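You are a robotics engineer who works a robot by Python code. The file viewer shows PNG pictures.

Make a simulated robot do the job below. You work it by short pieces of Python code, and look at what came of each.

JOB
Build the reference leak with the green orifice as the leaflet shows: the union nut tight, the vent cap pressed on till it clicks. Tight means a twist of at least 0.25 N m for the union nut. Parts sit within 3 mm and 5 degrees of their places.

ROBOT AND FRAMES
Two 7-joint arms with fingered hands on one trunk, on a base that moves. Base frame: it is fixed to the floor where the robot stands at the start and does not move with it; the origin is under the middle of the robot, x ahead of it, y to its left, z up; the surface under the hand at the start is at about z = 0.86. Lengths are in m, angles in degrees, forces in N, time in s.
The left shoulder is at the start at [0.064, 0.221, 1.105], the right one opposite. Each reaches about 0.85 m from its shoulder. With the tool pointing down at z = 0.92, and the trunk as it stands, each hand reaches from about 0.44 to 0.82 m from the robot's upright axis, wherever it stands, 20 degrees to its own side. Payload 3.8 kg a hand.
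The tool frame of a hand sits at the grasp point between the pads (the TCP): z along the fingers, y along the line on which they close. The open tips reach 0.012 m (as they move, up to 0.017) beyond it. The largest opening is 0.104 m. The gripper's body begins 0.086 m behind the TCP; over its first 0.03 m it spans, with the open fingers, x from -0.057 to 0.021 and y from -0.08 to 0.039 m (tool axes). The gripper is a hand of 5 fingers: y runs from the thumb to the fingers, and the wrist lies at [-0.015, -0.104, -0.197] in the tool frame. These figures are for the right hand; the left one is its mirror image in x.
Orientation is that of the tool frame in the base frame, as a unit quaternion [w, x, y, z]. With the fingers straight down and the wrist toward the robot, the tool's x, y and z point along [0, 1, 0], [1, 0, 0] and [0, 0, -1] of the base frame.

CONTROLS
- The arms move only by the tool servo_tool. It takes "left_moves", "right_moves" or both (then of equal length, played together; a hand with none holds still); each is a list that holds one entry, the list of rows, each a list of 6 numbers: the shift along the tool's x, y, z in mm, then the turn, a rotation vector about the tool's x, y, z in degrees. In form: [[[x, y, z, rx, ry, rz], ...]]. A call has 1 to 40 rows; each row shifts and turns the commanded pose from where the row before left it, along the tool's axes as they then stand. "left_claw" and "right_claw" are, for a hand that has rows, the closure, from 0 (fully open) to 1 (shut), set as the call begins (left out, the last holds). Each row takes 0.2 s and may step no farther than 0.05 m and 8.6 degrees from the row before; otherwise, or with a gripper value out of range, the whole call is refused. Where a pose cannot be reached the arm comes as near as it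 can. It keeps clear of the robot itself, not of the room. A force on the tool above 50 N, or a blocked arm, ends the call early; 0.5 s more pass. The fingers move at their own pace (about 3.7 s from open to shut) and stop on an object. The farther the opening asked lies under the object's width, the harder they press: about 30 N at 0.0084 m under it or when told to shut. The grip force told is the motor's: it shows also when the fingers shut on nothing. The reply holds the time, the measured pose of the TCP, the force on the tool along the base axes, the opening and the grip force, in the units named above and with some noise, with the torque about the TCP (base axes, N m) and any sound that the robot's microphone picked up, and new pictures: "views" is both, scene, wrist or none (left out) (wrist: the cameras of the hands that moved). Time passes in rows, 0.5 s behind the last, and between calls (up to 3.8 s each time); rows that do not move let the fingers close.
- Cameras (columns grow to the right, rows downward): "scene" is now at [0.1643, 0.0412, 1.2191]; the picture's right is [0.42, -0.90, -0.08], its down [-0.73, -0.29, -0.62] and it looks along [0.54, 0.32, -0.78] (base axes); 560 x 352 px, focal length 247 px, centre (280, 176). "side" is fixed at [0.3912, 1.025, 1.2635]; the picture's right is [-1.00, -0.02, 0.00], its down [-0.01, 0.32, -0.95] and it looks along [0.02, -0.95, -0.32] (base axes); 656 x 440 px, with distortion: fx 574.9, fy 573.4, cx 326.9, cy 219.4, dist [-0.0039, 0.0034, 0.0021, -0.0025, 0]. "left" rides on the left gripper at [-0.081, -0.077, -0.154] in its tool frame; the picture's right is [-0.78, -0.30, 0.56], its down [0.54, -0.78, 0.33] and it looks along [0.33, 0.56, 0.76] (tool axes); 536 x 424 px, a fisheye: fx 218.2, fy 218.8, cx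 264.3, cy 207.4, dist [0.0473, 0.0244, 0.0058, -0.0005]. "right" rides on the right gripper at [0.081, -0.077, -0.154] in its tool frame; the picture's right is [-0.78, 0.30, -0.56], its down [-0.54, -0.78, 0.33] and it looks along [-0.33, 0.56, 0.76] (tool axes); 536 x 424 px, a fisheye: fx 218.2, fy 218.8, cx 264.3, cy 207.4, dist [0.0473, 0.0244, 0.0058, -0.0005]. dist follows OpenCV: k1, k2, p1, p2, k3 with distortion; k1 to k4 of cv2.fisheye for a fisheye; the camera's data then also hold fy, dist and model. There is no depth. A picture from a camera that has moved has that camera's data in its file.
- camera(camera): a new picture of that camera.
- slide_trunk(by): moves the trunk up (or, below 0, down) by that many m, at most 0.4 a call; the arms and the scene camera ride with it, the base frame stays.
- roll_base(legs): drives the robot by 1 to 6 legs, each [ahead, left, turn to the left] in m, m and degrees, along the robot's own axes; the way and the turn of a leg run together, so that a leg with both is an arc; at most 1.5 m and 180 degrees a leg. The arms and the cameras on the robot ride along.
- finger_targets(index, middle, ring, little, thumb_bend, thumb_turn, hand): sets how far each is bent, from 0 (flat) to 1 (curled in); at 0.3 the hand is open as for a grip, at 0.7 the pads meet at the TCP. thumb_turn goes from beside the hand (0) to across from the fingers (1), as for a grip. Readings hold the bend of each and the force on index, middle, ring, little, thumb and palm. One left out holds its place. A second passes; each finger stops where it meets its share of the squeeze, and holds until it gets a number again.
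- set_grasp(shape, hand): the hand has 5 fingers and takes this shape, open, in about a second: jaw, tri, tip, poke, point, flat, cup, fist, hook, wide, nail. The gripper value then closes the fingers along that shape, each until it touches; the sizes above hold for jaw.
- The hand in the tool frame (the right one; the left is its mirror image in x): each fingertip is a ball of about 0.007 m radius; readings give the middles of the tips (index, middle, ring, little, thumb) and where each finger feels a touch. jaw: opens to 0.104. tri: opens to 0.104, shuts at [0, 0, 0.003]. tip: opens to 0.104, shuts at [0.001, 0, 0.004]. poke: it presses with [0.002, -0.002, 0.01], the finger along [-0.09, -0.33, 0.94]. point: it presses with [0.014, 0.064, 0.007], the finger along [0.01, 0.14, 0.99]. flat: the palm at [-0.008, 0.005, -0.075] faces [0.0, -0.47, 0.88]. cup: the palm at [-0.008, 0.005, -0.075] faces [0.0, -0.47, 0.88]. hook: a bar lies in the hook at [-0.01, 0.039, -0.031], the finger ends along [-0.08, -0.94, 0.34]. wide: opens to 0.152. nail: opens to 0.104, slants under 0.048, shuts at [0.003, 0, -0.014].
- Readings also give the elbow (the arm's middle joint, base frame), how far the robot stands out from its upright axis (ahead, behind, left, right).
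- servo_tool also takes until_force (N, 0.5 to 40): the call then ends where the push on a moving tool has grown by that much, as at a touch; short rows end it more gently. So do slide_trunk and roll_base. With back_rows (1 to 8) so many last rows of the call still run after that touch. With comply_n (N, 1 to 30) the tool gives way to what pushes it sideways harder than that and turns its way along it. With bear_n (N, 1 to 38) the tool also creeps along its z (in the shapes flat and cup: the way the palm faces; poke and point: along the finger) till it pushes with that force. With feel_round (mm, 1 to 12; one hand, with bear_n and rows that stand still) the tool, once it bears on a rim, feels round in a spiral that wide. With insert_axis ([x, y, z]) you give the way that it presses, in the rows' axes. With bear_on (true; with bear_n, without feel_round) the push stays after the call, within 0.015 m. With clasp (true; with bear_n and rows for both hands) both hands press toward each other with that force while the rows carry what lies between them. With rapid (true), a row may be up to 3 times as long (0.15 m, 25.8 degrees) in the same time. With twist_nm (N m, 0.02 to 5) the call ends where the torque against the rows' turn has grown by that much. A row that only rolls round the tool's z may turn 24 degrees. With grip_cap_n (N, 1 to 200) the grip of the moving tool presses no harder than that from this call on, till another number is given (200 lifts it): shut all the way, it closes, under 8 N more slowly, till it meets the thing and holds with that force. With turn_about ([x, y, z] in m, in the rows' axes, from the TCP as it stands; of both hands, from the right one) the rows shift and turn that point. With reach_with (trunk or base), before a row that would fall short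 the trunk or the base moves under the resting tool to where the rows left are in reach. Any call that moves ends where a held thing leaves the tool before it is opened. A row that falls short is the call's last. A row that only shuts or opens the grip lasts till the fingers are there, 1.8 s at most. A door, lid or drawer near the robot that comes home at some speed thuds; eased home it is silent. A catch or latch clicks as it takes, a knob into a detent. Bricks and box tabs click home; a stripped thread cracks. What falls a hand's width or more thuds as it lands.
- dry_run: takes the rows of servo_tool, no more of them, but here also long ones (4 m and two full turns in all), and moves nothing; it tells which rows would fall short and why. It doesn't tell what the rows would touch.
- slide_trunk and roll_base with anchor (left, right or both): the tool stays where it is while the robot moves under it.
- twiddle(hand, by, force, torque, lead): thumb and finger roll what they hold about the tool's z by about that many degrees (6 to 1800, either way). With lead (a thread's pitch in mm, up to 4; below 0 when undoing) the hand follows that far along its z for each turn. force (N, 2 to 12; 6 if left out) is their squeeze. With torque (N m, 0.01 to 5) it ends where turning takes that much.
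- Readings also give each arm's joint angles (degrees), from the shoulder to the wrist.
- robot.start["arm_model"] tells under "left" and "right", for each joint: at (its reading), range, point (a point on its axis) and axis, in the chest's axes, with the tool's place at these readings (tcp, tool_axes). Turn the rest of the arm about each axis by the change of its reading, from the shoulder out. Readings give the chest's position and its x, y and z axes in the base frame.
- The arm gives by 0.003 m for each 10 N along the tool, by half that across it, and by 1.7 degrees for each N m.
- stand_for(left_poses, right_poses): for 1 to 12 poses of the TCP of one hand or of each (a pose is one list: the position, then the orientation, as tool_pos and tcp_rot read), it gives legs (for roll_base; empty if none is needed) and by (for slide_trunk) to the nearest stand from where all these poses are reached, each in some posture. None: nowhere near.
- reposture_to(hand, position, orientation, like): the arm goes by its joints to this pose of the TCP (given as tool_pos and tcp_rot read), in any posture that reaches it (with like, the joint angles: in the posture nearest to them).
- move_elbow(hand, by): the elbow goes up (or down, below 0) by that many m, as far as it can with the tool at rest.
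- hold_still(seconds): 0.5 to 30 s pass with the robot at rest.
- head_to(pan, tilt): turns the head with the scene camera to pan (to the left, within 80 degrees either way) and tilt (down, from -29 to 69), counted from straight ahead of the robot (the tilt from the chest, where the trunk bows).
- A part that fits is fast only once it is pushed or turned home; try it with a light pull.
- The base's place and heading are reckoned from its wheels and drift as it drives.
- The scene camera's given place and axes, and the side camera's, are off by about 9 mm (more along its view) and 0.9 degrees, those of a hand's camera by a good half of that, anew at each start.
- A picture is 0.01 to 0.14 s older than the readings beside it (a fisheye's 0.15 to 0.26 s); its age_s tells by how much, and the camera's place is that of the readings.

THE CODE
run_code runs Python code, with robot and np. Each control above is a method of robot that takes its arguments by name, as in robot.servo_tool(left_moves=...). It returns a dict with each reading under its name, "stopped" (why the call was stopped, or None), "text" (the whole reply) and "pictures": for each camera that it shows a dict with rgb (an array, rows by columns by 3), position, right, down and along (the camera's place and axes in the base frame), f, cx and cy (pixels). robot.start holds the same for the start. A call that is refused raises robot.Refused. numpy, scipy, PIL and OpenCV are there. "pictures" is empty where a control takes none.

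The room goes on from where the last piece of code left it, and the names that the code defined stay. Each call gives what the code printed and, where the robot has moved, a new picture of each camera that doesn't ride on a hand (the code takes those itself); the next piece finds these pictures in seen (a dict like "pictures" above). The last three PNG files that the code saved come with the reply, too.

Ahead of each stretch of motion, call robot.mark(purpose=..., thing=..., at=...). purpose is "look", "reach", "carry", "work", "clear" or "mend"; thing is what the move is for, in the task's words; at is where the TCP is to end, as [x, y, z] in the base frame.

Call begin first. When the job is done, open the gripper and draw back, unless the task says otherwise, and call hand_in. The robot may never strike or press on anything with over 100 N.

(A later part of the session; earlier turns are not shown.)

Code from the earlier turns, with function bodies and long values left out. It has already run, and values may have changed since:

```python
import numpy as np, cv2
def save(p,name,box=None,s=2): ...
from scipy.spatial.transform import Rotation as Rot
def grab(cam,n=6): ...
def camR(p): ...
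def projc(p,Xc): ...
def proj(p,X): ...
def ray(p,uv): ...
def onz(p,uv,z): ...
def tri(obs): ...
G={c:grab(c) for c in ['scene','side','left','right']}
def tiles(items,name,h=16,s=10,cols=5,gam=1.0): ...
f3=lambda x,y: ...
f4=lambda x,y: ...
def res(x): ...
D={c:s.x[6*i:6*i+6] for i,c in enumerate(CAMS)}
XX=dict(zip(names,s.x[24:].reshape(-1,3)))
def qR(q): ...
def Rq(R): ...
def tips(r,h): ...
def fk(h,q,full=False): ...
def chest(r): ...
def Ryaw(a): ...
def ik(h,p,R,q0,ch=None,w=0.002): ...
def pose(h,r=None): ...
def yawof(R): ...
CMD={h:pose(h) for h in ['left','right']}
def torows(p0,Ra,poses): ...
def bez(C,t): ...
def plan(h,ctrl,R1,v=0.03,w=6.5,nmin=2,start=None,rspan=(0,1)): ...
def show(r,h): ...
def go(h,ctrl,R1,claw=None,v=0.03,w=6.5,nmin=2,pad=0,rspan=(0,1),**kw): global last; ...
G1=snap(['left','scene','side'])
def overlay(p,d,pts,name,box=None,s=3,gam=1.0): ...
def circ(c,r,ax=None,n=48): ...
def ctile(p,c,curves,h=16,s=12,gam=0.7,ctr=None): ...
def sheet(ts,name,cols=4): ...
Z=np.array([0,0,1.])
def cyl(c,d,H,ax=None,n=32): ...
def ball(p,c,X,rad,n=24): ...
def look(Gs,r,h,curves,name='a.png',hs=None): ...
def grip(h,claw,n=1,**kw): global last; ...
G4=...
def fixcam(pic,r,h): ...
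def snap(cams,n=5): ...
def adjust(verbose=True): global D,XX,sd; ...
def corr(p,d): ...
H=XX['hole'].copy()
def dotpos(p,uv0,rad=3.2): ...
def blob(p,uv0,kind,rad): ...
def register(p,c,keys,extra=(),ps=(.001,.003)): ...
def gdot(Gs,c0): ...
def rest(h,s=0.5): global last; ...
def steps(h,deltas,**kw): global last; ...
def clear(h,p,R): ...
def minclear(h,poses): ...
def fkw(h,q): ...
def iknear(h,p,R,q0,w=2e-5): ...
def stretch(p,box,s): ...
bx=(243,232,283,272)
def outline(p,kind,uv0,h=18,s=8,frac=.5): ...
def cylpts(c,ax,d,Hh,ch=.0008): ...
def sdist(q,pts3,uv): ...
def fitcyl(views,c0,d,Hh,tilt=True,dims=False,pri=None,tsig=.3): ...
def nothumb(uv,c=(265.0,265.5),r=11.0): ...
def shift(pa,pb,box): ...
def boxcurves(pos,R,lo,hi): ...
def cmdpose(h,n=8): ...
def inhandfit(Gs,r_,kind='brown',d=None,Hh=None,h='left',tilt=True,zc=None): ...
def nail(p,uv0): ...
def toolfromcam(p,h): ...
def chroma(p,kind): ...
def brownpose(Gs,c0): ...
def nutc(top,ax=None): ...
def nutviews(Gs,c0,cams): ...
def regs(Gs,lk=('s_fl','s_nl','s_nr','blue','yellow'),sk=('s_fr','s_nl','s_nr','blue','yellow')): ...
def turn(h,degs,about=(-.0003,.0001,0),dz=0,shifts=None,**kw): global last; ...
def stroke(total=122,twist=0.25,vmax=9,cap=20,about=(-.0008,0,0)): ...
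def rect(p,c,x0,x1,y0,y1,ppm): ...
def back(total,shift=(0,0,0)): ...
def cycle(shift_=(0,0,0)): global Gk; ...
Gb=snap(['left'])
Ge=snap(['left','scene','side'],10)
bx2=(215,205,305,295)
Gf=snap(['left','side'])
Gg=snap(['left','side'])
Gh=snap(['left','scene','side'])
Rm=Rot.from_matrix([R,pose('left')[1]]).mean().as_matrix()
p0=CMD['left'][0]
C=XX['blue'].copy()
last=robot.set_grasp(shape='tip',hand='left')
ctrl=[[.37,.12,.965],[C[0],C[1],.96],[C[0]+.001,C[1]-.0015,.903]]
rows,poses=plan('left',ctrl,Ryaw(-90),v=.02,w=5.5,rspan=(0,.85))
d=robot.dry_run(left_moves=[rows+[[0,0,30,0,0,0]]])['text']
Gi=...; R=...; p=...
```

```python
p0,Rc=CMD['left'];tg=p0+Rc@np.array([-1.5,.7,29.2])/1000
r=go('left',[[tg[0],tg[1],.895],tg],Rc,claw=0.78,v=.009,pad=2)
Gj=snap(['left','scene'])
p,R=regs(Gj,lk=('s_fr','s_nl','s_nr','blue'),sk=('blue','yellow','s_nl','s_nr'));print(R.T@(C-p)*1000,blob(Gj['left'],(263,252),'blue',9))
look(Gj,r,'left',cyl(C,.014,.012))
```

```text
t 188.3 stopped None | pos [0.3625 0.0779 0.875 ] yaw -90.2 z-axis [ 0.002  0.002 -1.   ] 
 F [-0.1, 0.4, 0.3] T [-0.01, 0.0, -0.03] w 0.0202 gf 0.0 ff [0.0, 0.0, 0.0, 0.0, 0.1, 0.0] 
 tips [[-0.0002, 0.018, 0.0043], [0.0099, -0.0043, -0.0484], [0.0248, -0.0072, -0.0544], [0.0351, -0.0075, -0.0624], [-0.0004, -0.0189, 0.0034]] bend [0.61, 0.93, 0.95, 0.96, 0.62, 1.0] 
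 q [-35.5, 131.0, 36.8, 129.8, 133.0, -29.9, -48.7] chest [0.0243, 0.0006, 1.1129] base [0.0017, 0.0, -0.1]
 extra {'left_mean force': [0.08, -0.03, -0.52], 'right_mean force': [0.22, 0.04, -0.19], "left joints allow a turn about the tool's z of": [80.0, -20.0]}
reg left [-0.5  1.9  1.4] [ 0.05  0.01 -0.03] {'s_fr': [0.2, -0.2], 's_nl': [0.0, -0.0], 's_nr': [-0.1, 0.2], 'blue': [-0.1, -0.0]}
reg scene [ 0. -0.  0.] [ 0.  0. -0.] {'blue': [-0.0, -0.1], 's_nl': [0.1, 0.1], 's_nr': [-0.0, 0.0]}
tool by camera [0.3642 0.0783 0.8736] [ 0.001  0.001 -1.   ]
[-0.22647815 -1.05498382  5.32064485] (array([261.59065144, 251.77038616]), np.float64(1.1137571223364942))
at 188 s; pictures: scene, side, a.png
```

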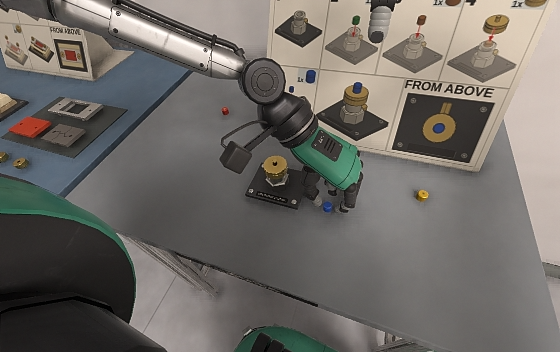

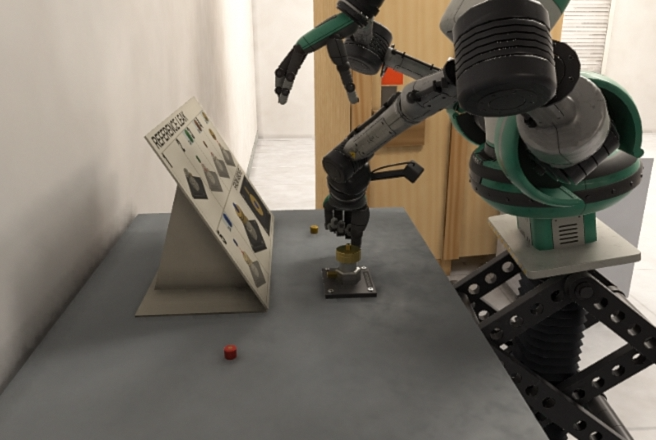

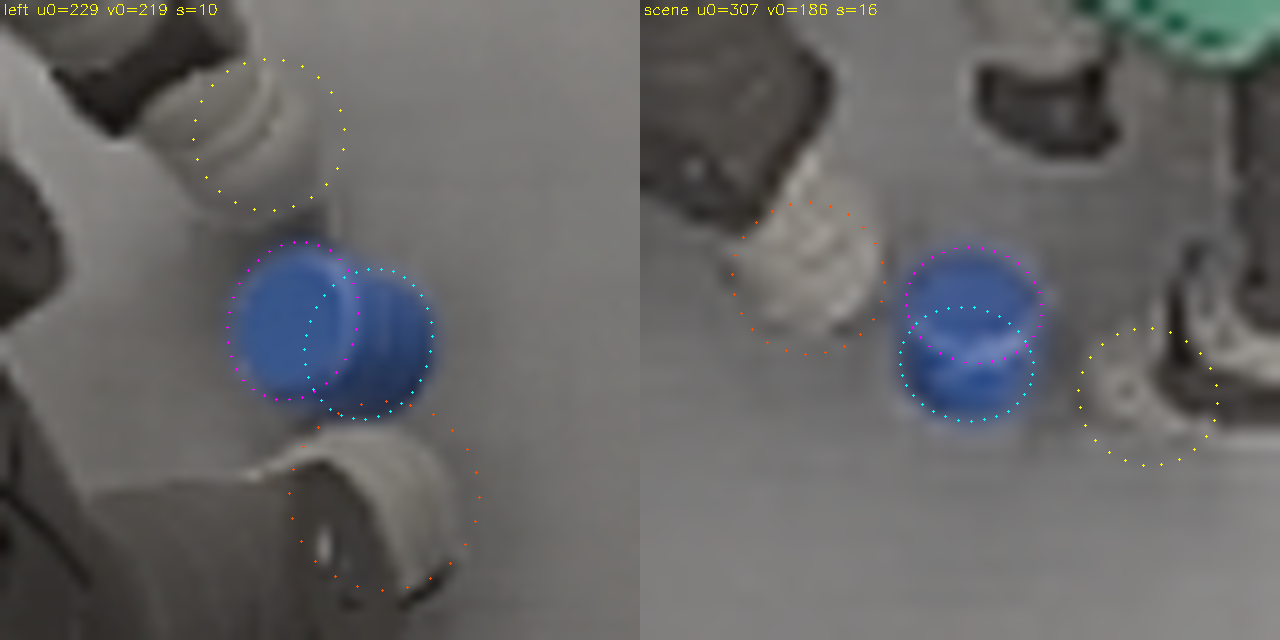

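```python
dv=CMD['left'][1]@np.array([.8,.9,-.3])
r=steps('left',[dv,[0,0,0],[0,0,0]])
Gj=snap(['left','scene']);b=blob(Gj['left'],(263,252),'blue',9)
p,R=regs(Gj,lk=('s_fr','s_nl','s_nr','blue'),sk=('blue','yellow','s_nl','s_nr'));print(R.T@(C-p)*1000,b)
c_,a_,dC,hC=fitcyl([(corr(Gj[c],D[c]),outline(Gj[c],'blue',proj(corr(Gj[c],D[c]),C)[0],h=hh)) for c,hh in [('left',18),('scene',10)]],C,.014,.012,dims=True)
if abs(b[0][0]-262.8)<.8 and abs(b[0][1]-252.5)<.5:
    r=grip('left',1.0,grip_cap_n=7.5)
    Gl=snap(['left','scene'])
    p,R=regs(Gl,lk=('s_fr','s_nl','s_nr'),sk=('yellow','s_nl','s_nr'))
    c_,a_,_,_=fitcyl([(corr(Gl['left'],D['left']),nothumb(outline(Gl['left'],'blue',(263,250)))),(corr(Gl['scene'],D['scene']),outline(Gl['scene'],'blue',(327,206),h=10))],C,dC,hC);print(R.T@(c_-p)*1000)
    sheet([stretch(Gj['left'],bx,16),stretch(Gl['left'],bx,16),stretch(Gl['scene'],(307,186,347,226),16)],'a.png',3)
```

```text
t 189.1 stopped None | pos [0.3644 0.0761 0.8762] yaw -90.2 z-axis [ 0.002  0.002 -1.   ] 
 F [-0.2, 0.1, 0.0] T [-0.01, 0.02, 0.02] w 0.0202 gf 0.1 ff [0.1, 0.0, 0.0, 0.0, 0.0, 0.0] 
 tips [[-0.0002, 0.018, 0.0043], [0.0099, -0.0043, -0.0484], [0.0248, -0.0072, -0.0544], [0.0351, -0.0075, -0.0624], [-0.0004, -0.0189, 0.0034]] bend [0.61, 0.93, 0.95, 0.96, 0.62, 1.0] 
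 q [-35.7, 131.4, 37.1, 129.7, 133.0, -29.7, -48.5] chest [0.0243, 0.0006, 1.1129] base [0.0017, 0.0, -0.1]
 extra {'left_mean force': [-0.55, 0.32, 0.0], 'right_mean force': [0.09, 0.01, 0.21], "left joints allow a turn about the tool's z of": [80.0, -20.0]}
reg left [0.4 1.3 1.5] [-0.02  0.13 -0.11] {'s_fr': [0.2, -0.2], 's_nl': [0.1, 0.1], 's_nr': [-0.2, 0.0], 'blue': [-0.0, 0.1]}
reg scene [ 0.1 -0.   0. ] [ 0.01  0.01 -0.01] {'blue': [0.0, -0.1], 's_nl': [0.1, 0.1], 's_nr': [-0.0, 0.0]}
tool by camera [0.3649 0.0766 0.8741] [-0.001  0.003 -1.   ]
[-0.9470148  -2.75651796  5.81746334] (array([263.03897502, 253.03910753]), np.float64(1.098365594918142))
c [0.3639 0.0795 0.8678] tilt xy deg [-2.6  2.5] d,H 0.0132 0.0144 bias [-0.  0.] med 0.12
at 189 s; pictures: scene, side
```

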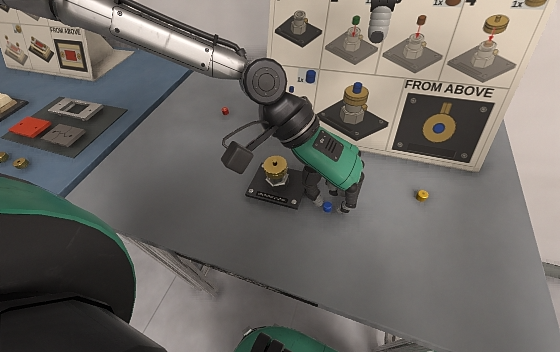

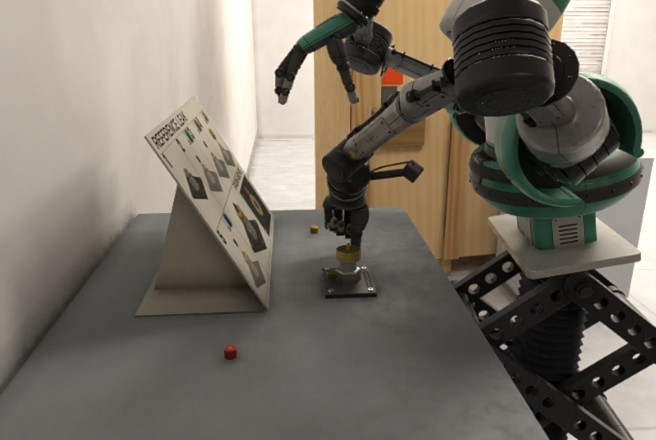

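```python
r=grip('left',1.0,grip_cap_n=7.5)
Gl=snap(['left','scene'])
p,R=regs(Gl,lk=('s_fr','s_nl','s_nr'),sk=('yellow','s_nl','s_nr'))
c_,a_,_,_=fitcyl([(corr(Gl['left'],D['left']),nothumb(outline(Gl['left'],'blue',(263,250)),c=(264.5,264.5))),(corr(Gl['scene'],D['scene']),outline(Gl['scene'],'blue',(327,206),h=10))],C,dC,hC);print(R.T@(c_-p)*1000)
sheet([stretch(Gj['left'],bx,16),stretch(Gl['left'],bx,16),stretch(Gj['scene'],(307,186,347,226),16),stretch(Gl['scene'],(307,186,347,226),16)],'a.png',2)
```

```text
t 190.4 stopped None | pos [0.3644 0.0761 0.8762] yaw -90.2 z-axis [ 0.002  0.002 -1.   ] 
 F [-0.4, -0.4, 0.5] T [0.0, 0.0, -0.01] w 0.01 gf 7.7 ff [6.7, 0.0, 0.0, 0.0, 6.7, 0.1] 
 tips [[-0.0011, 0.0123, 0.004], [0.0091, -0.0034, -0.0519], [0.0235, -0.0069, -0.0601], [0.0347, -0.0081, -0.066], [-0.0004, -0.0121, 0.002]] bend [0.65, 0.96, 0.98, 1.0, 0.65, 1.0] 
 q [-35.7, 131.4, 37.0, 129.7, 133.0, -29.7, -48.5] chest [0.0243, 0.0006, 1.1129] base [0.0017, 0.0, -0.1]
 extra {'left_mean force': [0.08, -0.16, 0.0], 'left_touch': [[0.0002, 0.007, 0.0034], None, None, None, [-0.0002, -0.0072, 0.0029]], 'right_mean force': [-0.06, -0.02, -0.15], "left joints allow a turn about the tool's z of": [80.0, -20.0]}
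reg left [1.1 1.6 1.8] [ 0.02  0.15 -0.09] {'s_fr': [0.2, -0.1], 's_nl': [0.0, 0.0], 's_nr': [-0.2, 0.1]}
reg scene [0. 0. 0.] [-0.  0. -0.] {'s_nl': [0.1, 0.0], 's_nr': [-0.0, -0.0]}
tool by camera [0.3646 0.0768 0.8734] [-0.001  0.003 -1.   ]
c [0.3642 0.0776 0.868 ] tilt xy deg [-0.1 -6.4] d,H 0.0132 0.0144 bias [ 0.02 -0.24] med 0.13
[-0.36914523 -0.78088538  5.42001313]
at 190 s; pictures: scene, side, a.png
```

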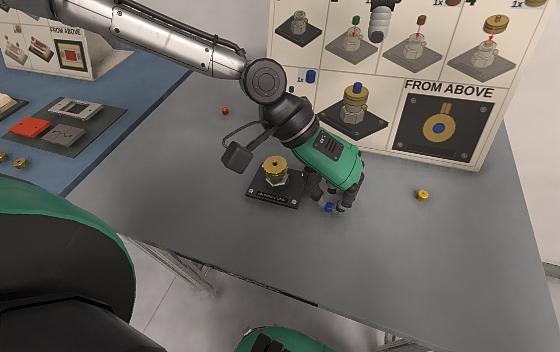

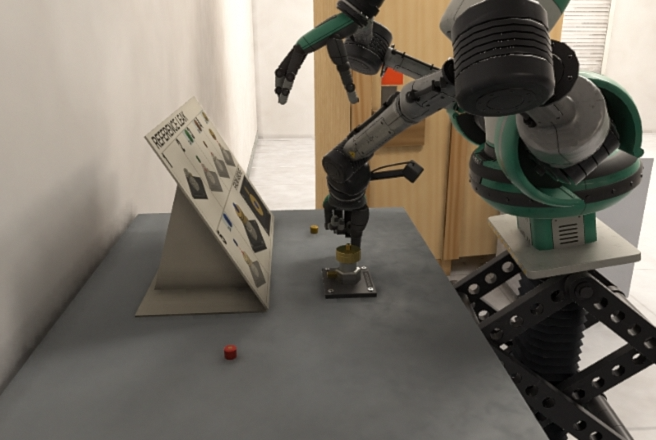

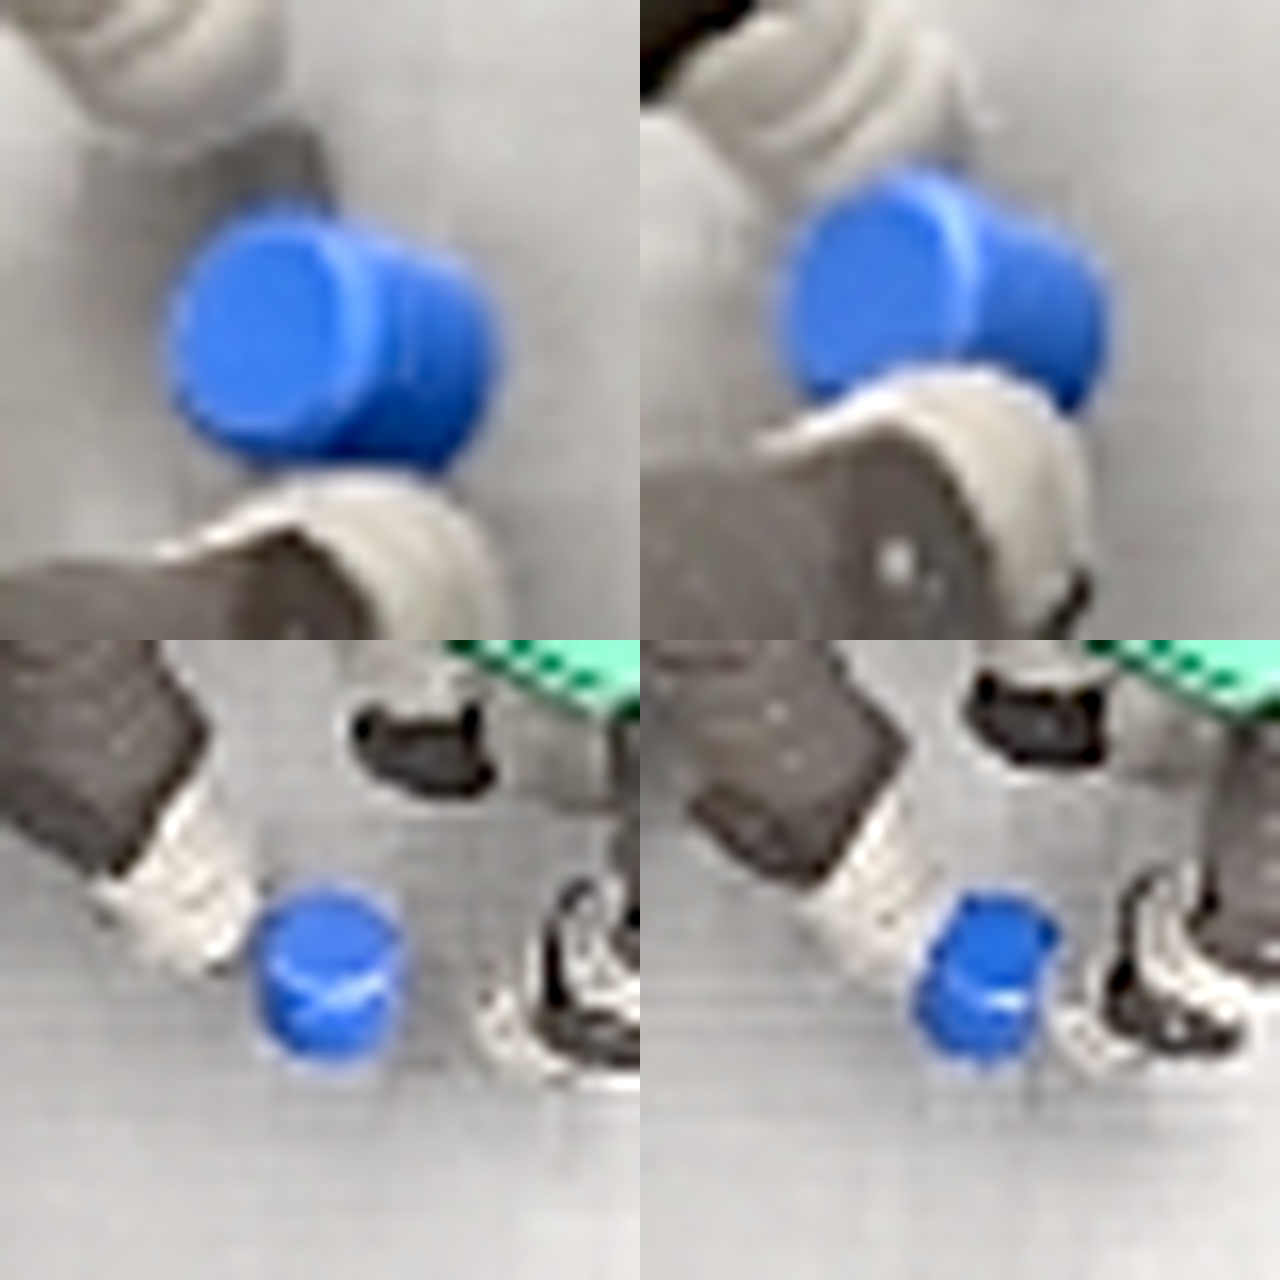

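```python
def capfit1(Gs,**kw):
    q=corr(Gs['left'],D['left']);uv=outline(Gs['left'],'blue',(263,250));uv=uv[(uv[:,1]<254.2)]
    c_,a_,_,_=fitcyl([(q,uv)],q['position']+ray(q,(262,251.5))*.1965,dC,hC,**kw);p,R=toolfromcam(Gs['left'],'left')
    print('   tool',(R.T@(c_-p)*1000).round(1),np.degrees(R.T@a_)[:2].round(1));return c_,a_
vs=[]
for g_,c,hh in [(G1,'left',12),(G4,'left',14),(Gi,'left',17),(Gj,'left',18),(G,'scene',10),(G,'right',10),(G,'left',10),(Ge,'left',12)]:
    q=corr(g_[c],D[c]);vs.append((q,outline(g_[c],'blue',proj(q,C)[0],h=hh)))
_,_,dC,hC=fitcyl(vs,C,.014,.013,tilt=False,dims=True)
capfit1(Gj);capfit1(Gl)
ST=H+Z*.0204
Rcap=Ryaw(-85)@Rot.from_euler('x',-4,degrees=True).as_matrix()
print('cap axis in the world',(Rcap@np.array([0,np.sin(np.radians(4)),-1])).round(3))
```

```text
c [0.3639 0.0795 0.8682] tilt xy deg [0. 0.] d,H 0.013 0.0139 bias [-0. -0.  0.  0.  0.  0. -0. -0.] med 0.14
c [0.3638 0.0797 0.8682] tilt xy deg [ 3.9 -8.1] d,H 0.013 0.0139 bias [-0.02] med 0.06
   tool [-1.1 -3.1  5.8] [3.8 7.9]
c [0.3639 0.0782 0.8687] tilt xy deg [-4.5 -2.1] d,H 0.013 0.0139 bias [0.43] med 0.11
   tool [-0.7 -1.4  4.7] [-4.5  2. ]
cap axis in the world [-0.     0.     1.002]
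at 190 s; pictures: none, as the robot has not moved
```

```python
Rcap=Ryaw(-85)@Rot.from_euler('x',-3.5,degrees=True).as_matrix()
ocb=np.array([-.0005,-.0013,.012])   # cap's lower end in the tool frame
p0=CMD['left'][0];err=p-p0;print(err)
tg=ST+Z*.009-Rcap@ocb-err
ctrl=[[p0[0],p0[1],.97],[p0[0],p0[1]+.02,.995],[tg[0],tg[1],1.0],tg]
rows,poses=plan('left',ctrl,Rcap,v=.025,rspan=(.2,.9));d=robot.dry_run(left_moves=[rows])['text'];print(d,[p_.round(3).tolist() for p_,_ in poses])
if d.startswith('every'):
    robot.mark(purpose='carry',thing='vent cap',at=[float(tg[0]),float(tg[1]),0.936])
    r=go('left',ctrl,Rcap,v=.025,rspan=(.2,.9),pad=2)
    Gm=snap(['left','scene','side'],8)
    p,R=regs(Gm)
    def caplook(Gs,cc,ax=None,cams=(('left',26),('scene',16),('side',16))):
        sheet([ctile(Gs[c],c,cyl(cc,.013,.0135,ax)+[circ(ST,.0034,n=16),circ(ST-Z*.009,.0195)],h=hh,s=624//(2*hh) if hh==26 else 19,ctr=(cc+ST)/2)[:608,:608] for c,hh in cams],'a.png',3)
    cc=p+R@np.array([-.0005,-.001,.0052]);print((cc-ST)*1000)
    caplook(Gm,cc)
```

```text
[ 0.0003369   0.00054177 -0.00067372]
every row is in reach
left fingertips at the last pose, as now bent (base frame): [[0.378, 0.165, 0.95], [0.387, 0.184, 1.006], [0.401, 0.19, 1.013], [0.412, 0.192, 1.02], [0.377, 0.189, 0.951]] [[0.364, 0.076, 0.879], [0.364, 0.077, 0.892], [0.364, 0.078, 0.914], [0.365, 0.083, 0.937], [0.366, 0.092, 0.959], [0.368, 0.109, 0.976], [0.371, 0.132, 0.984], [0.374, 0.155, 0.982], [0.377, 0.173, 0.97], [0.378, 0.177, 0.957], [0.378, 0.177, 0.953]]
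t 193.2 stopped None | pos [0.3785 0.1773 0.9534] yaw -85.2 z-axis [ 0.005 -0.064 -0.998] 
 F [0.5, 0.5, 0.0] T [0.0, 0.0, -0.01] w 0.0104 gf 8.0 ff [7.5, 0.1, 0.0, 0.0, 7.4, 0.1] 
 tips [[-0.001, 0.0109, 0.0042], [0.008, -0.0015, -0.0586], [0.026, -0.0039, -0.0667], [0.0373, -0.0043, -0.0716], [0.0002, -0.0123, 0.0021]] bend [0.66, 1.0, 1.0, 1.0, 0.65, 1.0] 
 q [-17.1, 104.1, 31.3, 127.4, 132.8, -55.9, -52.6] chest [0.0243, 0.0006, 1.1126] base [0.0017, 0.0, -0.1]
 extra {'left_mean force': [-0.41, -0.17, 0.42], 'left_touch': [[-0.0008, 0.0054, 0.0045], None, None, None, [0.0002, -0.0065, 0.0034]], 'right_mean force': [-0.27, -0.12, -0.02], "left joints allow a turn about the tool's z of": [150.0, -40.0]}
reg left [0.3 0.2 0.2] [0.07 0.07 0.09] {'s_fl': [0.1, 0.2], 's_nl': [-0.2, -0.3], 's_nr': [0.1, 0.1], 'yellow': [0.0, -0.1]}
reg scene [ 0.  -0.1  0. ] [ 0.01  0.01 -0.  ] {'s_fr': [0.0, -0.1], 's_nl': [0.1, 0.0], 's_nr': [-0.1, -0.0]}
tool by camera [0.3782 0.1772 0.9529] [ 0.004 -0.064 -0.998]
[-0.10992335 -0.6789566  16.36481575]
at 193 s; pictures: scene, side, a.png
```

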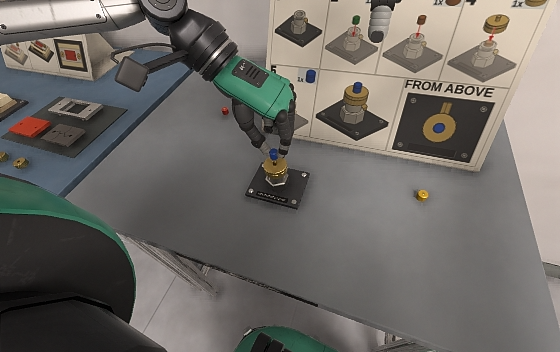

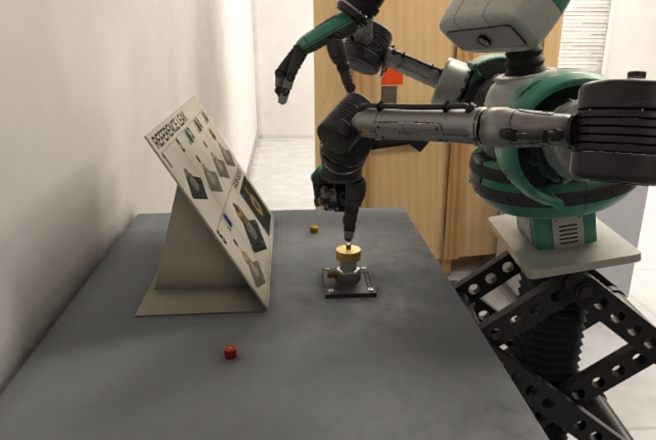

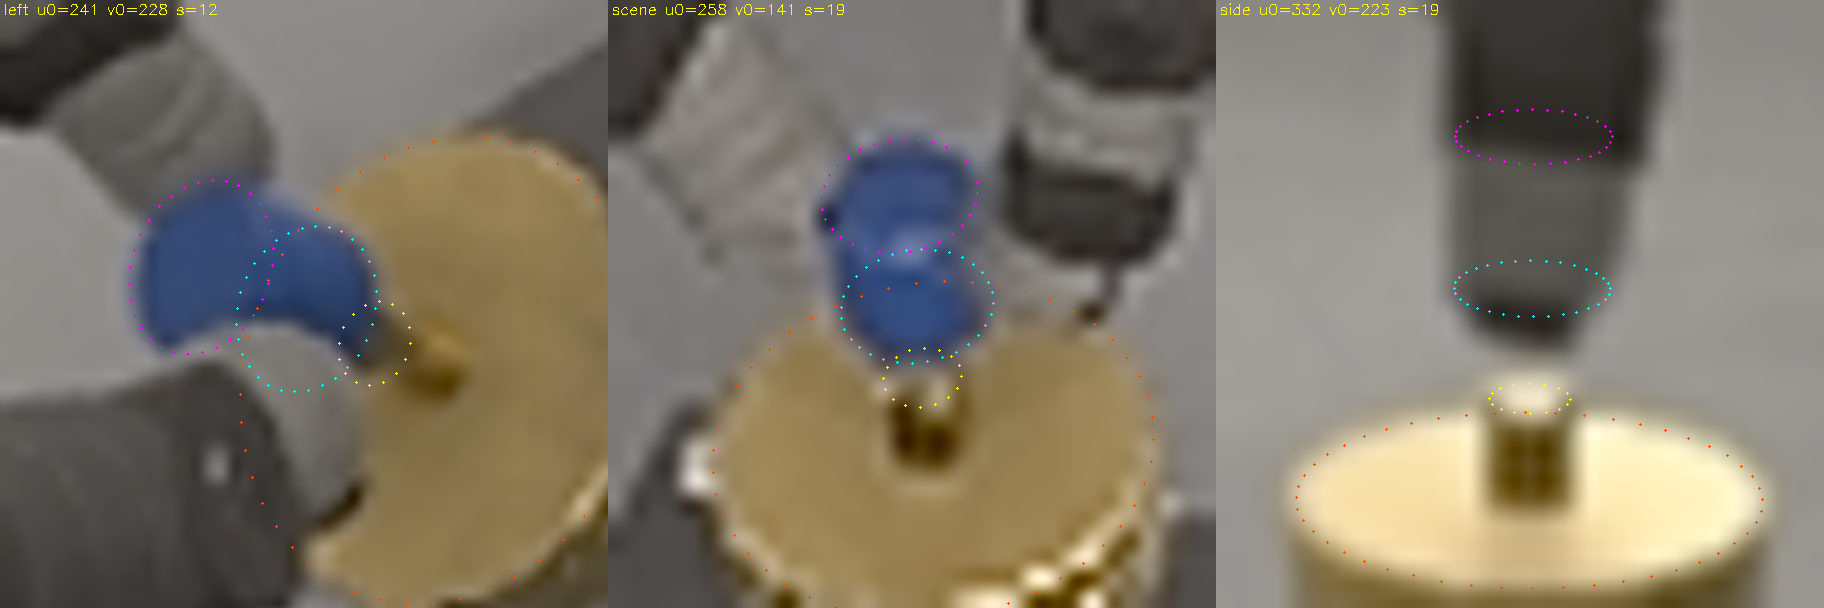

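```python
_ch=chroma
def chroma(p,kind):
    if kind=='blue2':
        t=p['rgb'].astype(np.float32);return np.maximum((t[...,2]-t[...,0])/(t.sum(2)+10),-.02)
    return _ch(p,kind)
def capfit(Gs,c0,tilt=True):
    ql,qs_=corr(Gs['left'],D['left']),corr(Gs['scene'],D['scene'])
    ul=outline(Gs['left'],'blue2',proj(ql,c0+Z*.003)[0],frac=.4);us=outline(Gs['scene'],'blue2',proj(qs_,c0)[0],h=10,frac=.4)
    if last['left_gripper_width']<.016: ul=ul[~((ul[:,1]>253.8)&(ul[:,0]>255.5))]
    c_,a_,_,_=fitcyl([(ql,ul),(qs_,us)],c0,dC,hC,tilt=tilt);print('   centre',((c_-ST)*1000).round(2),'lower end',((c_-a_*.007-ST)*1000).round(2));return c_,a_
c1,a1=capfit(Gm,cc);c2,a2=capfit(Gm,cc,False)
ql=corr(Gm['left'],D['left']);ccin=camR(ql).T@(c2-ql['position'])
caplook(Gm,c2)
```

```text
c [0.3775 0.1781 0.9479] tilt xy deg [-3.3 -1.5] d,H 0.013 0.0139 bias [ 0.04 -0.16] med 0.11
   centre [-0.18 -0.46 16.55] lower end [ 0.22 -0.27  9.56]
c [0.3774 0.178  0.9481] tilt xy deg [-0. -0.] d,H 0.013 0.0139 bias [-0.11 -0.19] med 0.15
   centre [-0.31 -0.53 16.79] lower end [-0.31 -0.53  9.79]
at 193 s; pictures: a.png
```

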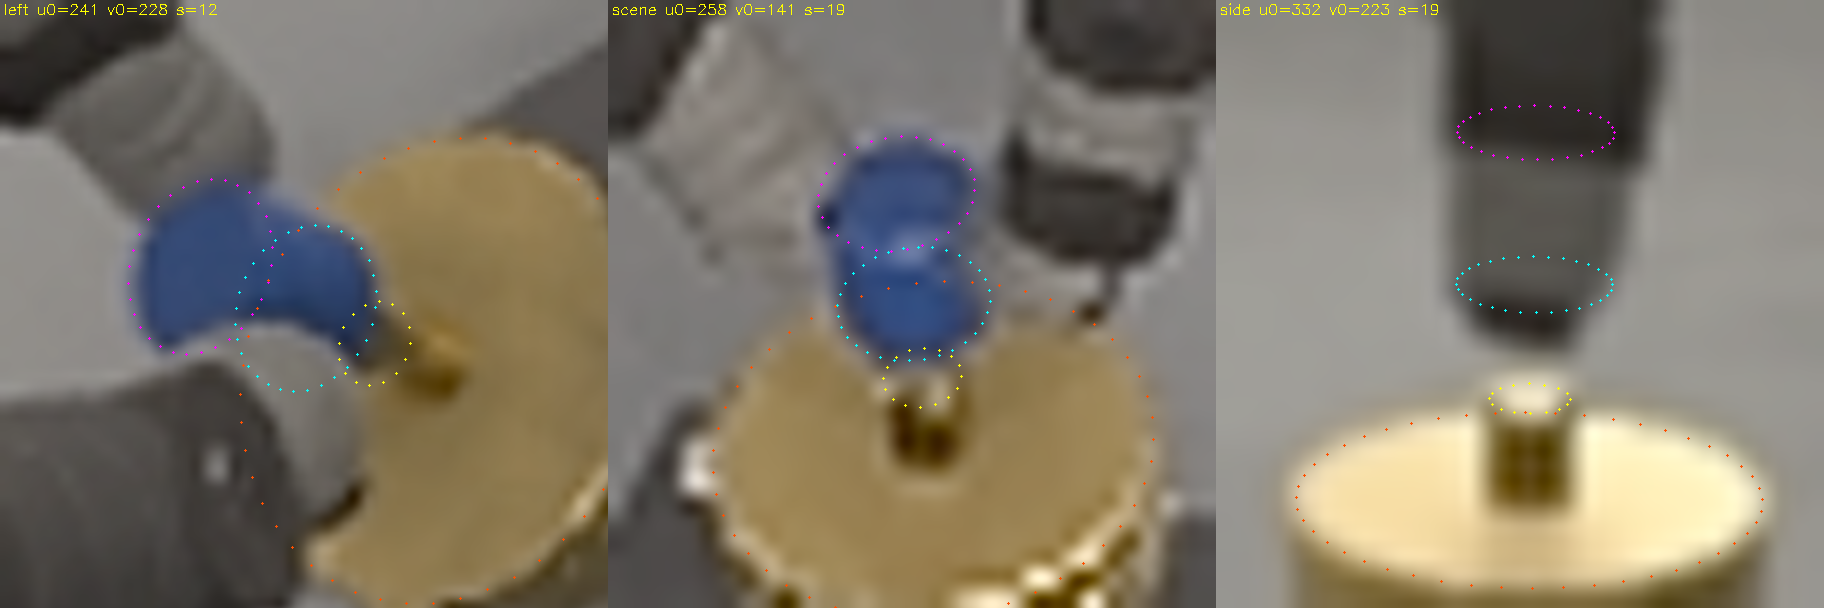

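```python
r=steps('left',[[.1,.3,-2.4],[.1,.2,-3.6],[0,0,-2.3],[0,0,0],[0,0,0]])
Gn=snap(['left','scene','side'],8);p,R=regs(Gn,lk=('s_fl','s_nl','s_nr','yellow'),sk=('s_fr','s_nl','s_nr','yellow'))
ql=corr(Gn['left'],D['left']);cc=ql['position']+camR(ql)@ccin;print('carried',(cc-ST)*1000)
c1,a1=capfit(Gn,cc);c2,a2=capfit(Gn,cc,False)
caplook(Gn,cc)
```

```text
t 194.3 stopped None | pos [0.3774 0.1774 0.9455] yaw -85.2 z-axis [ 0.005 -0.064 -0.998] 
 F [-0.1, 0.2, 0.3] T [0.0, -0.01, 0.0] w 0.0104 gf 7.2 ff [7.6, 0.0, 0.0, 0.0, 7.6, 0.0] 
 tips [[-0.001, 0.0109, 0.0042], [0.008, -0.0015, -0.0586], [0.026, -0.0039, -0.0667], [0.0373, -0.0043, -0.0716], [0.0002, -0.0123, 0.0021]] bend [0.66, 1.0, 1.0, 1.0, 0.65, 1.0] 
 q [-17.9, 104.1, 30.7, 127.6, 132.1, -54.9, -53.1] chest [0.0244, 0.0006, 1.1126] base [0.0017, 0.0, -0.1]
 extra {'left_mean force': [0.5, 0.02, -0.29], 'left_touch': [[-0.0009, 0.0062, 0.0039], None, None, None, [-0.0004, -0.0069, 0.0031]], 'right_mean force': [-0.47, 0.26, -0.25], "left joints allow a turn about the tool's z of": [150.0, -40.0]}
reg left [-0.1  0.3  1.2] [0.04 0.02 0.13] {'s_fl': [0.0, 0.1], 's_nl': [-0.4, -0.3], 's_nr': [0.4, 0.1], 'yellow': [-0.0, -0.1]}
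reg scene [ 0.1 -0.1  0. ] [ 0.01  0.01 -0.  ] {'s_fr': [0.0, -0.1], 's_nl': [0.1, 0.0], 's_nr': [-0.1, -0.0]}
tool by camera [0.3781 0.1768 0.9446] [ 0.005 -0.063 -0.998]
carried [-0.41689213 -1.00422286  8.43645315]
c [0.3775 0.1775 0.9395] tilt xy deg [-3.6 -1.6] d,H 0.013 0.0139 bias [-0.08 -0.1 ] med 0.15
   centre [-0.19 -1.02  8.18] lower end [ 0.25 -0.83  1.19]
c [0.3774 0.1774 0.9397] tilt xy deg [-0. -0.] d,H 0.013 0.0139 bias [-0.26 -0.13] med 0.16
   centre [-0.32 -1.1   8.42] lower end [-0.32 -1.1   1.42]
at 194 s; pictures: scene, side, a.png
```

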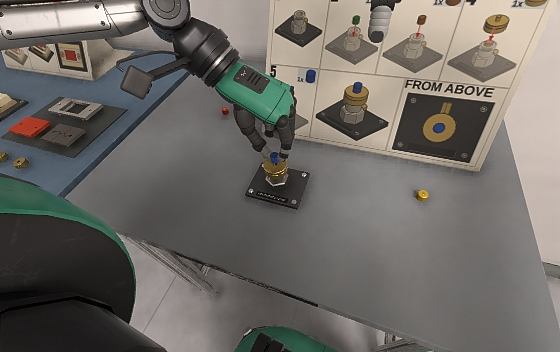

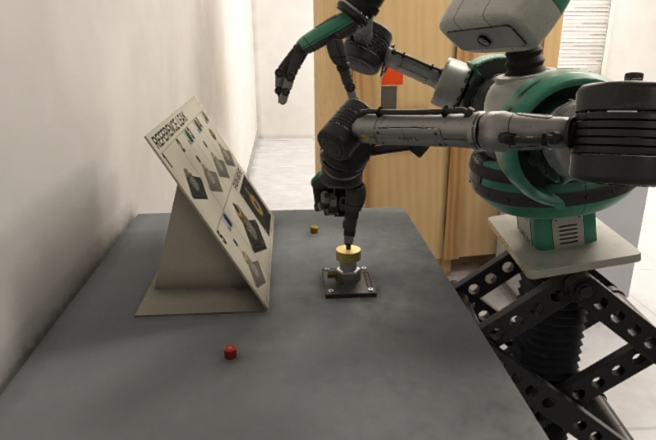

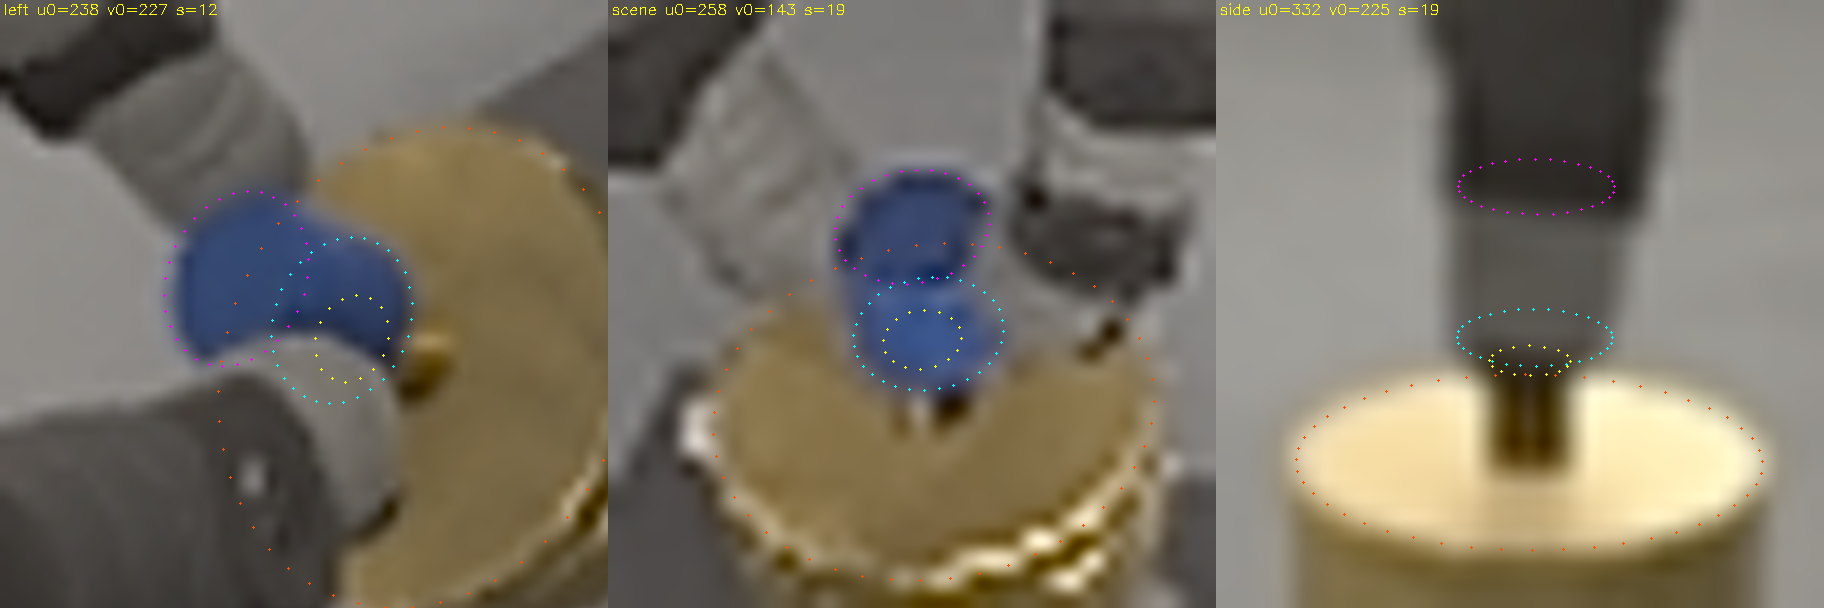

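```python
r=steps('left',[[.15,1.0,-.3],[0,0,-.4],[0,0,-.6]]+[[0,0,-.8]]*13+[[0,0,0]]*2,until_force=2.5)
Go=snap(['left','scene','side'],8);p,R=regs(Go,lk=('s_fl','s_nl','s_nr','yellow'),sk=('s_fr','s_nl','s_nr','yellow'))
ql=corr(Go['left'],D['left']);cc=ql['position']+camR(ql)@ccin;print('carried',(cc-ST)*1000)
c1,a1=capfit(Go,cc);c2,a2=capfit(Go,cc,False)
caplook(Go,cc)
```

```text
t 197.9 stopped stopped in row 16 (left hand): the force on the tool changed by as much as was asked; the commanded pose now lies on the row's line, as far along as the tool got | pos [0.3781 0.1784 0.9368] yaw -85.2 z-axis [ 0.007 -0.064 -0.998] 
 F [-0.4, 0.6, 2.4] T [0.01, 0.02, 0.03] w 0.0098 gf 7.4 ff [7.6, 0.1, 0.0, 0.0, 6.8, 0.0] 
 tips [[-0.001, 0.0109, 0.0042], [0.008, -0.0015, -0.0586], [0.026, -0.0039, -0.0667], [0.0373, -0.0043, -0.0716], [-0.0003, -0.0134, 0.0032]] bend [0.67, 1.0, 1.0, 1.0, 0.66, 1.0] 
 q [-18.9, 103.9, 30.0, 127.6, 131.5, -54.0, -53.9] chest [0.0242, 0.0004, 1.1126] base [0.0017, 0.0, -0.1]
 extra {'left_touch': [[-0.0013, 0.0057, 0.0042], None, None, None, [0.0004, -0.0076, 0.003]], "left joints allow a turn about the tool's z of": [160.0, -40.0], 'stopped in row 16 (left hand)': "the force on the tool changed by as much as was asked; the commanded pose now lies on the row's line, as far along as the tool got"}
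reg left [0.3 0.6 1.2] [0.08 0.05 0.06] {'s_fl': [0.2, 0.1], 's_nl': [-0.5, -0.1], 's_nr': [0.1, 0.1], 'yellow': [0.0, -0.1]}
reg scene [ 0.  -0.1  0. ] [ 0.02  0.01 -0.  ] {'s_fr': [0.1, -0.0], 's_nl': [0.1, 0.0], 's_nr': [-0.1, -0.1]}
tool by camera [0.3784 0.178  0.9356] [ 0.006 -0.064 -0.998]
carried [-0.07605491  0.25920555 -0.60230419]
c [0.3771 0.1791 0.9319] tilt xy deg [-4.  -1.5] d,H 0.013 0.0139 bias [-0.04 -0.19] med 0.15
   centre [-0.67  0.6   0.54] lower end [-0.18  0.77 -6.44]
c [0.3769 0.1791 0.9321] tilt xy deg [-0. -0.] d,H 0.013 0.0139 bias [-0.23 -0.23] med 0.2
   centre [-0.82  0.55  0.82] lower end [-0.82  0.55 -6.18]
at 198 s; pictures: scene, side, a.png
```

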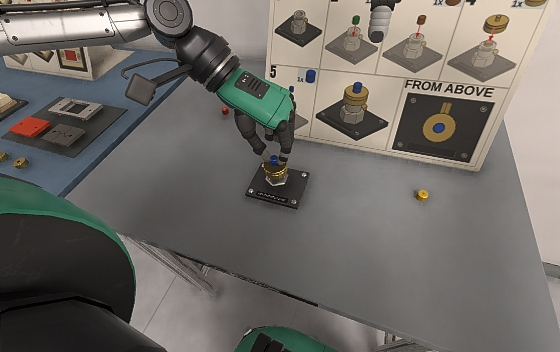

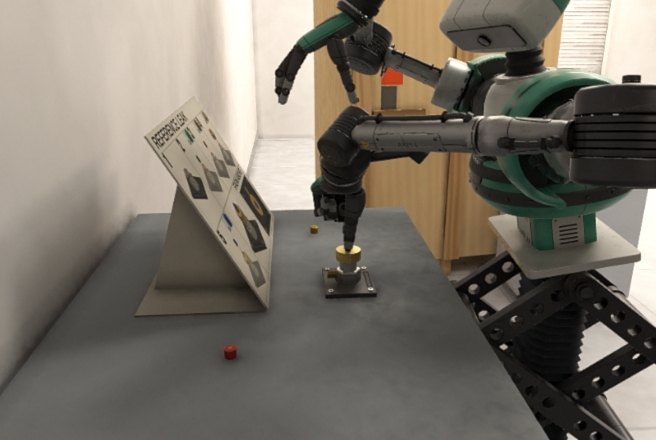

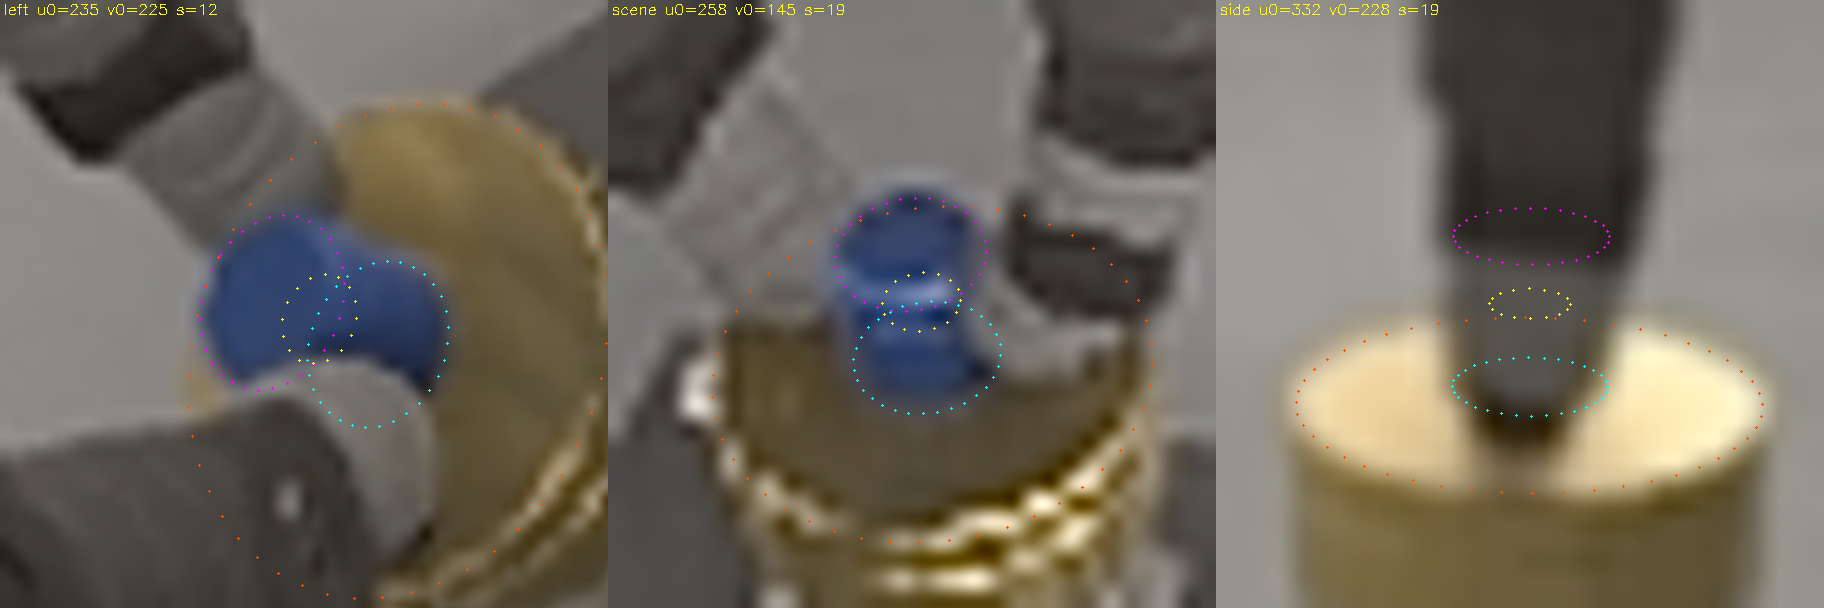

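```python
robot.mark(purpose='work',thing='vent cap',at=[0.378,0.178,0.933])
r=grip('left',1.0,n=2,grip_cap_n=17)
r=steps('left',[[0,0,-.6]]*9+[[0,0,0]]*2,until_force=12)
Gp=snap(['left','scene','side'],8);p,R=regs(Gp,lk=('s_fl','s_nl','s_nr','yellow'),sk=('s_fr','s_nl','s_nr','yellow'))
ql=corr(Gp['left'],D['left']);cc=ql['position']+camR(ql)@ccin;print('carried',(cc-ST)*1000)
c2,a2=capfit(Gp,cc,False)
caplook(Gp,ST-Z*.002)
```

```text
t 198.6 stopped None | pos [0.3783 0.1786 0.9369] yaw -85.2 z-axis [ 0.007 -0.064 -0.998] 
 F [0.6, 0.1, 1.1] T [0.0, 0.0, -0.02] w 0.0089 gf 17.7 ff [15.4, 0.1, 0.1, 0.0, 15.3, 0.0] 
 tips [[-0.0033, 0.0103, 0.004], [0.008, -0.0015, -0.0586], [0.0252, -0.0038, -0.0655], [0.0374, -0.0051, -0.0701], [0.0007, -0.0113, 0.003]] bend [0.67, 1.0, 1.0, 1.0, 0.66, 1.0] 
 q [-18.9, 104.0, 30.1, 127.6, 131.5, -54.0, -53.9] chest [0.0243, 0.0006, 1.1126] base [0.0017, 0.0, -0.1]
 extra {'left_mean force': [-0.19, -0.38, 1.21], 'left_touch': [[-0.0037, 0.0057, 0.0042], None, None, None, [0.0001, -0.0067, 0.0031]], 'right_mean force': [-0.19, 0.03, 0.09], "left joints allow a turn about the tool's z of": [160.0, -40.0]}
t 201.0 stopped None | pos [0.3782 0.1776 0.9333] yaw -85.1 z-axis [ 0.007 -0.064 -0.998] 
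 F [-0.1, 2.4, 8.3] T [0.09, 0.02, 0.0] w 0.0095 gf 17.4 ff [16.3, 0.0, 0.0, 0.0, 21.4, 0.1] 
 tips [[-0.0033, 0.0103, 0.004], [0.0081, -0.0021, -0.0591], [0.0247, -0.0042, -0.0664], [0.0366, -0.0045, -0.0705], [-0.0005, -0.0123, 0.0024]] bend [0.68, 1.0, 1.0, 1.0, 0.66, 1.0] 
 q [-19.2, 104.2, 29.9, 127.6, 131.3, -53.5, -54.1] chest [0.0248, 0.0007, 1.1121] base [0.0017, 0.0, -0.1]
 extra {'left_mean force': [-0.21, 0.78, 8.16], 'left_touch': [[-0.002, 0.0062, 0.0025], None, None, None, [-0.0024, -0.0091, 0.0043]], 'right_mean force': [0.19, -0.31, 0.24], "left joints allow a turn about the tool's z of": [160.0, -40.0]}
reg left [-0.   0.6  0.3] [0.08 0.01 0.18] {'s_fl': [0.0, 0.2], 's_nl': [-0.2, -0.3], 's_nr': [0.2, 0.2], 'yellow': [0.0, -0.2]}
reg scene [ 0.  -0.1 -0. ] [ 0.02  0.01 -0.01] {'s_fr': [0.2, -0.1], 's_nl': [-0.1, 0.2], 's_nr': [-0.1, -0.1]}
tool by camera [0.3786 0.1776 0.933 ] [ 0.008 -0.063 -0.998]
carried [ 0.09241292 -0.15541064 -3.11626478]
c [0.3762 0.1784 0.9317] tilt xy deg [-0. -0.] d,H 0.013 0.0139 bias [-0.26 -0.17] med 0.2
   centre [-1.51 -0.11  0.41] lower end [-1.51 -0.11 -6.59]
at 201 s; pictures: scene, side, a.png
```

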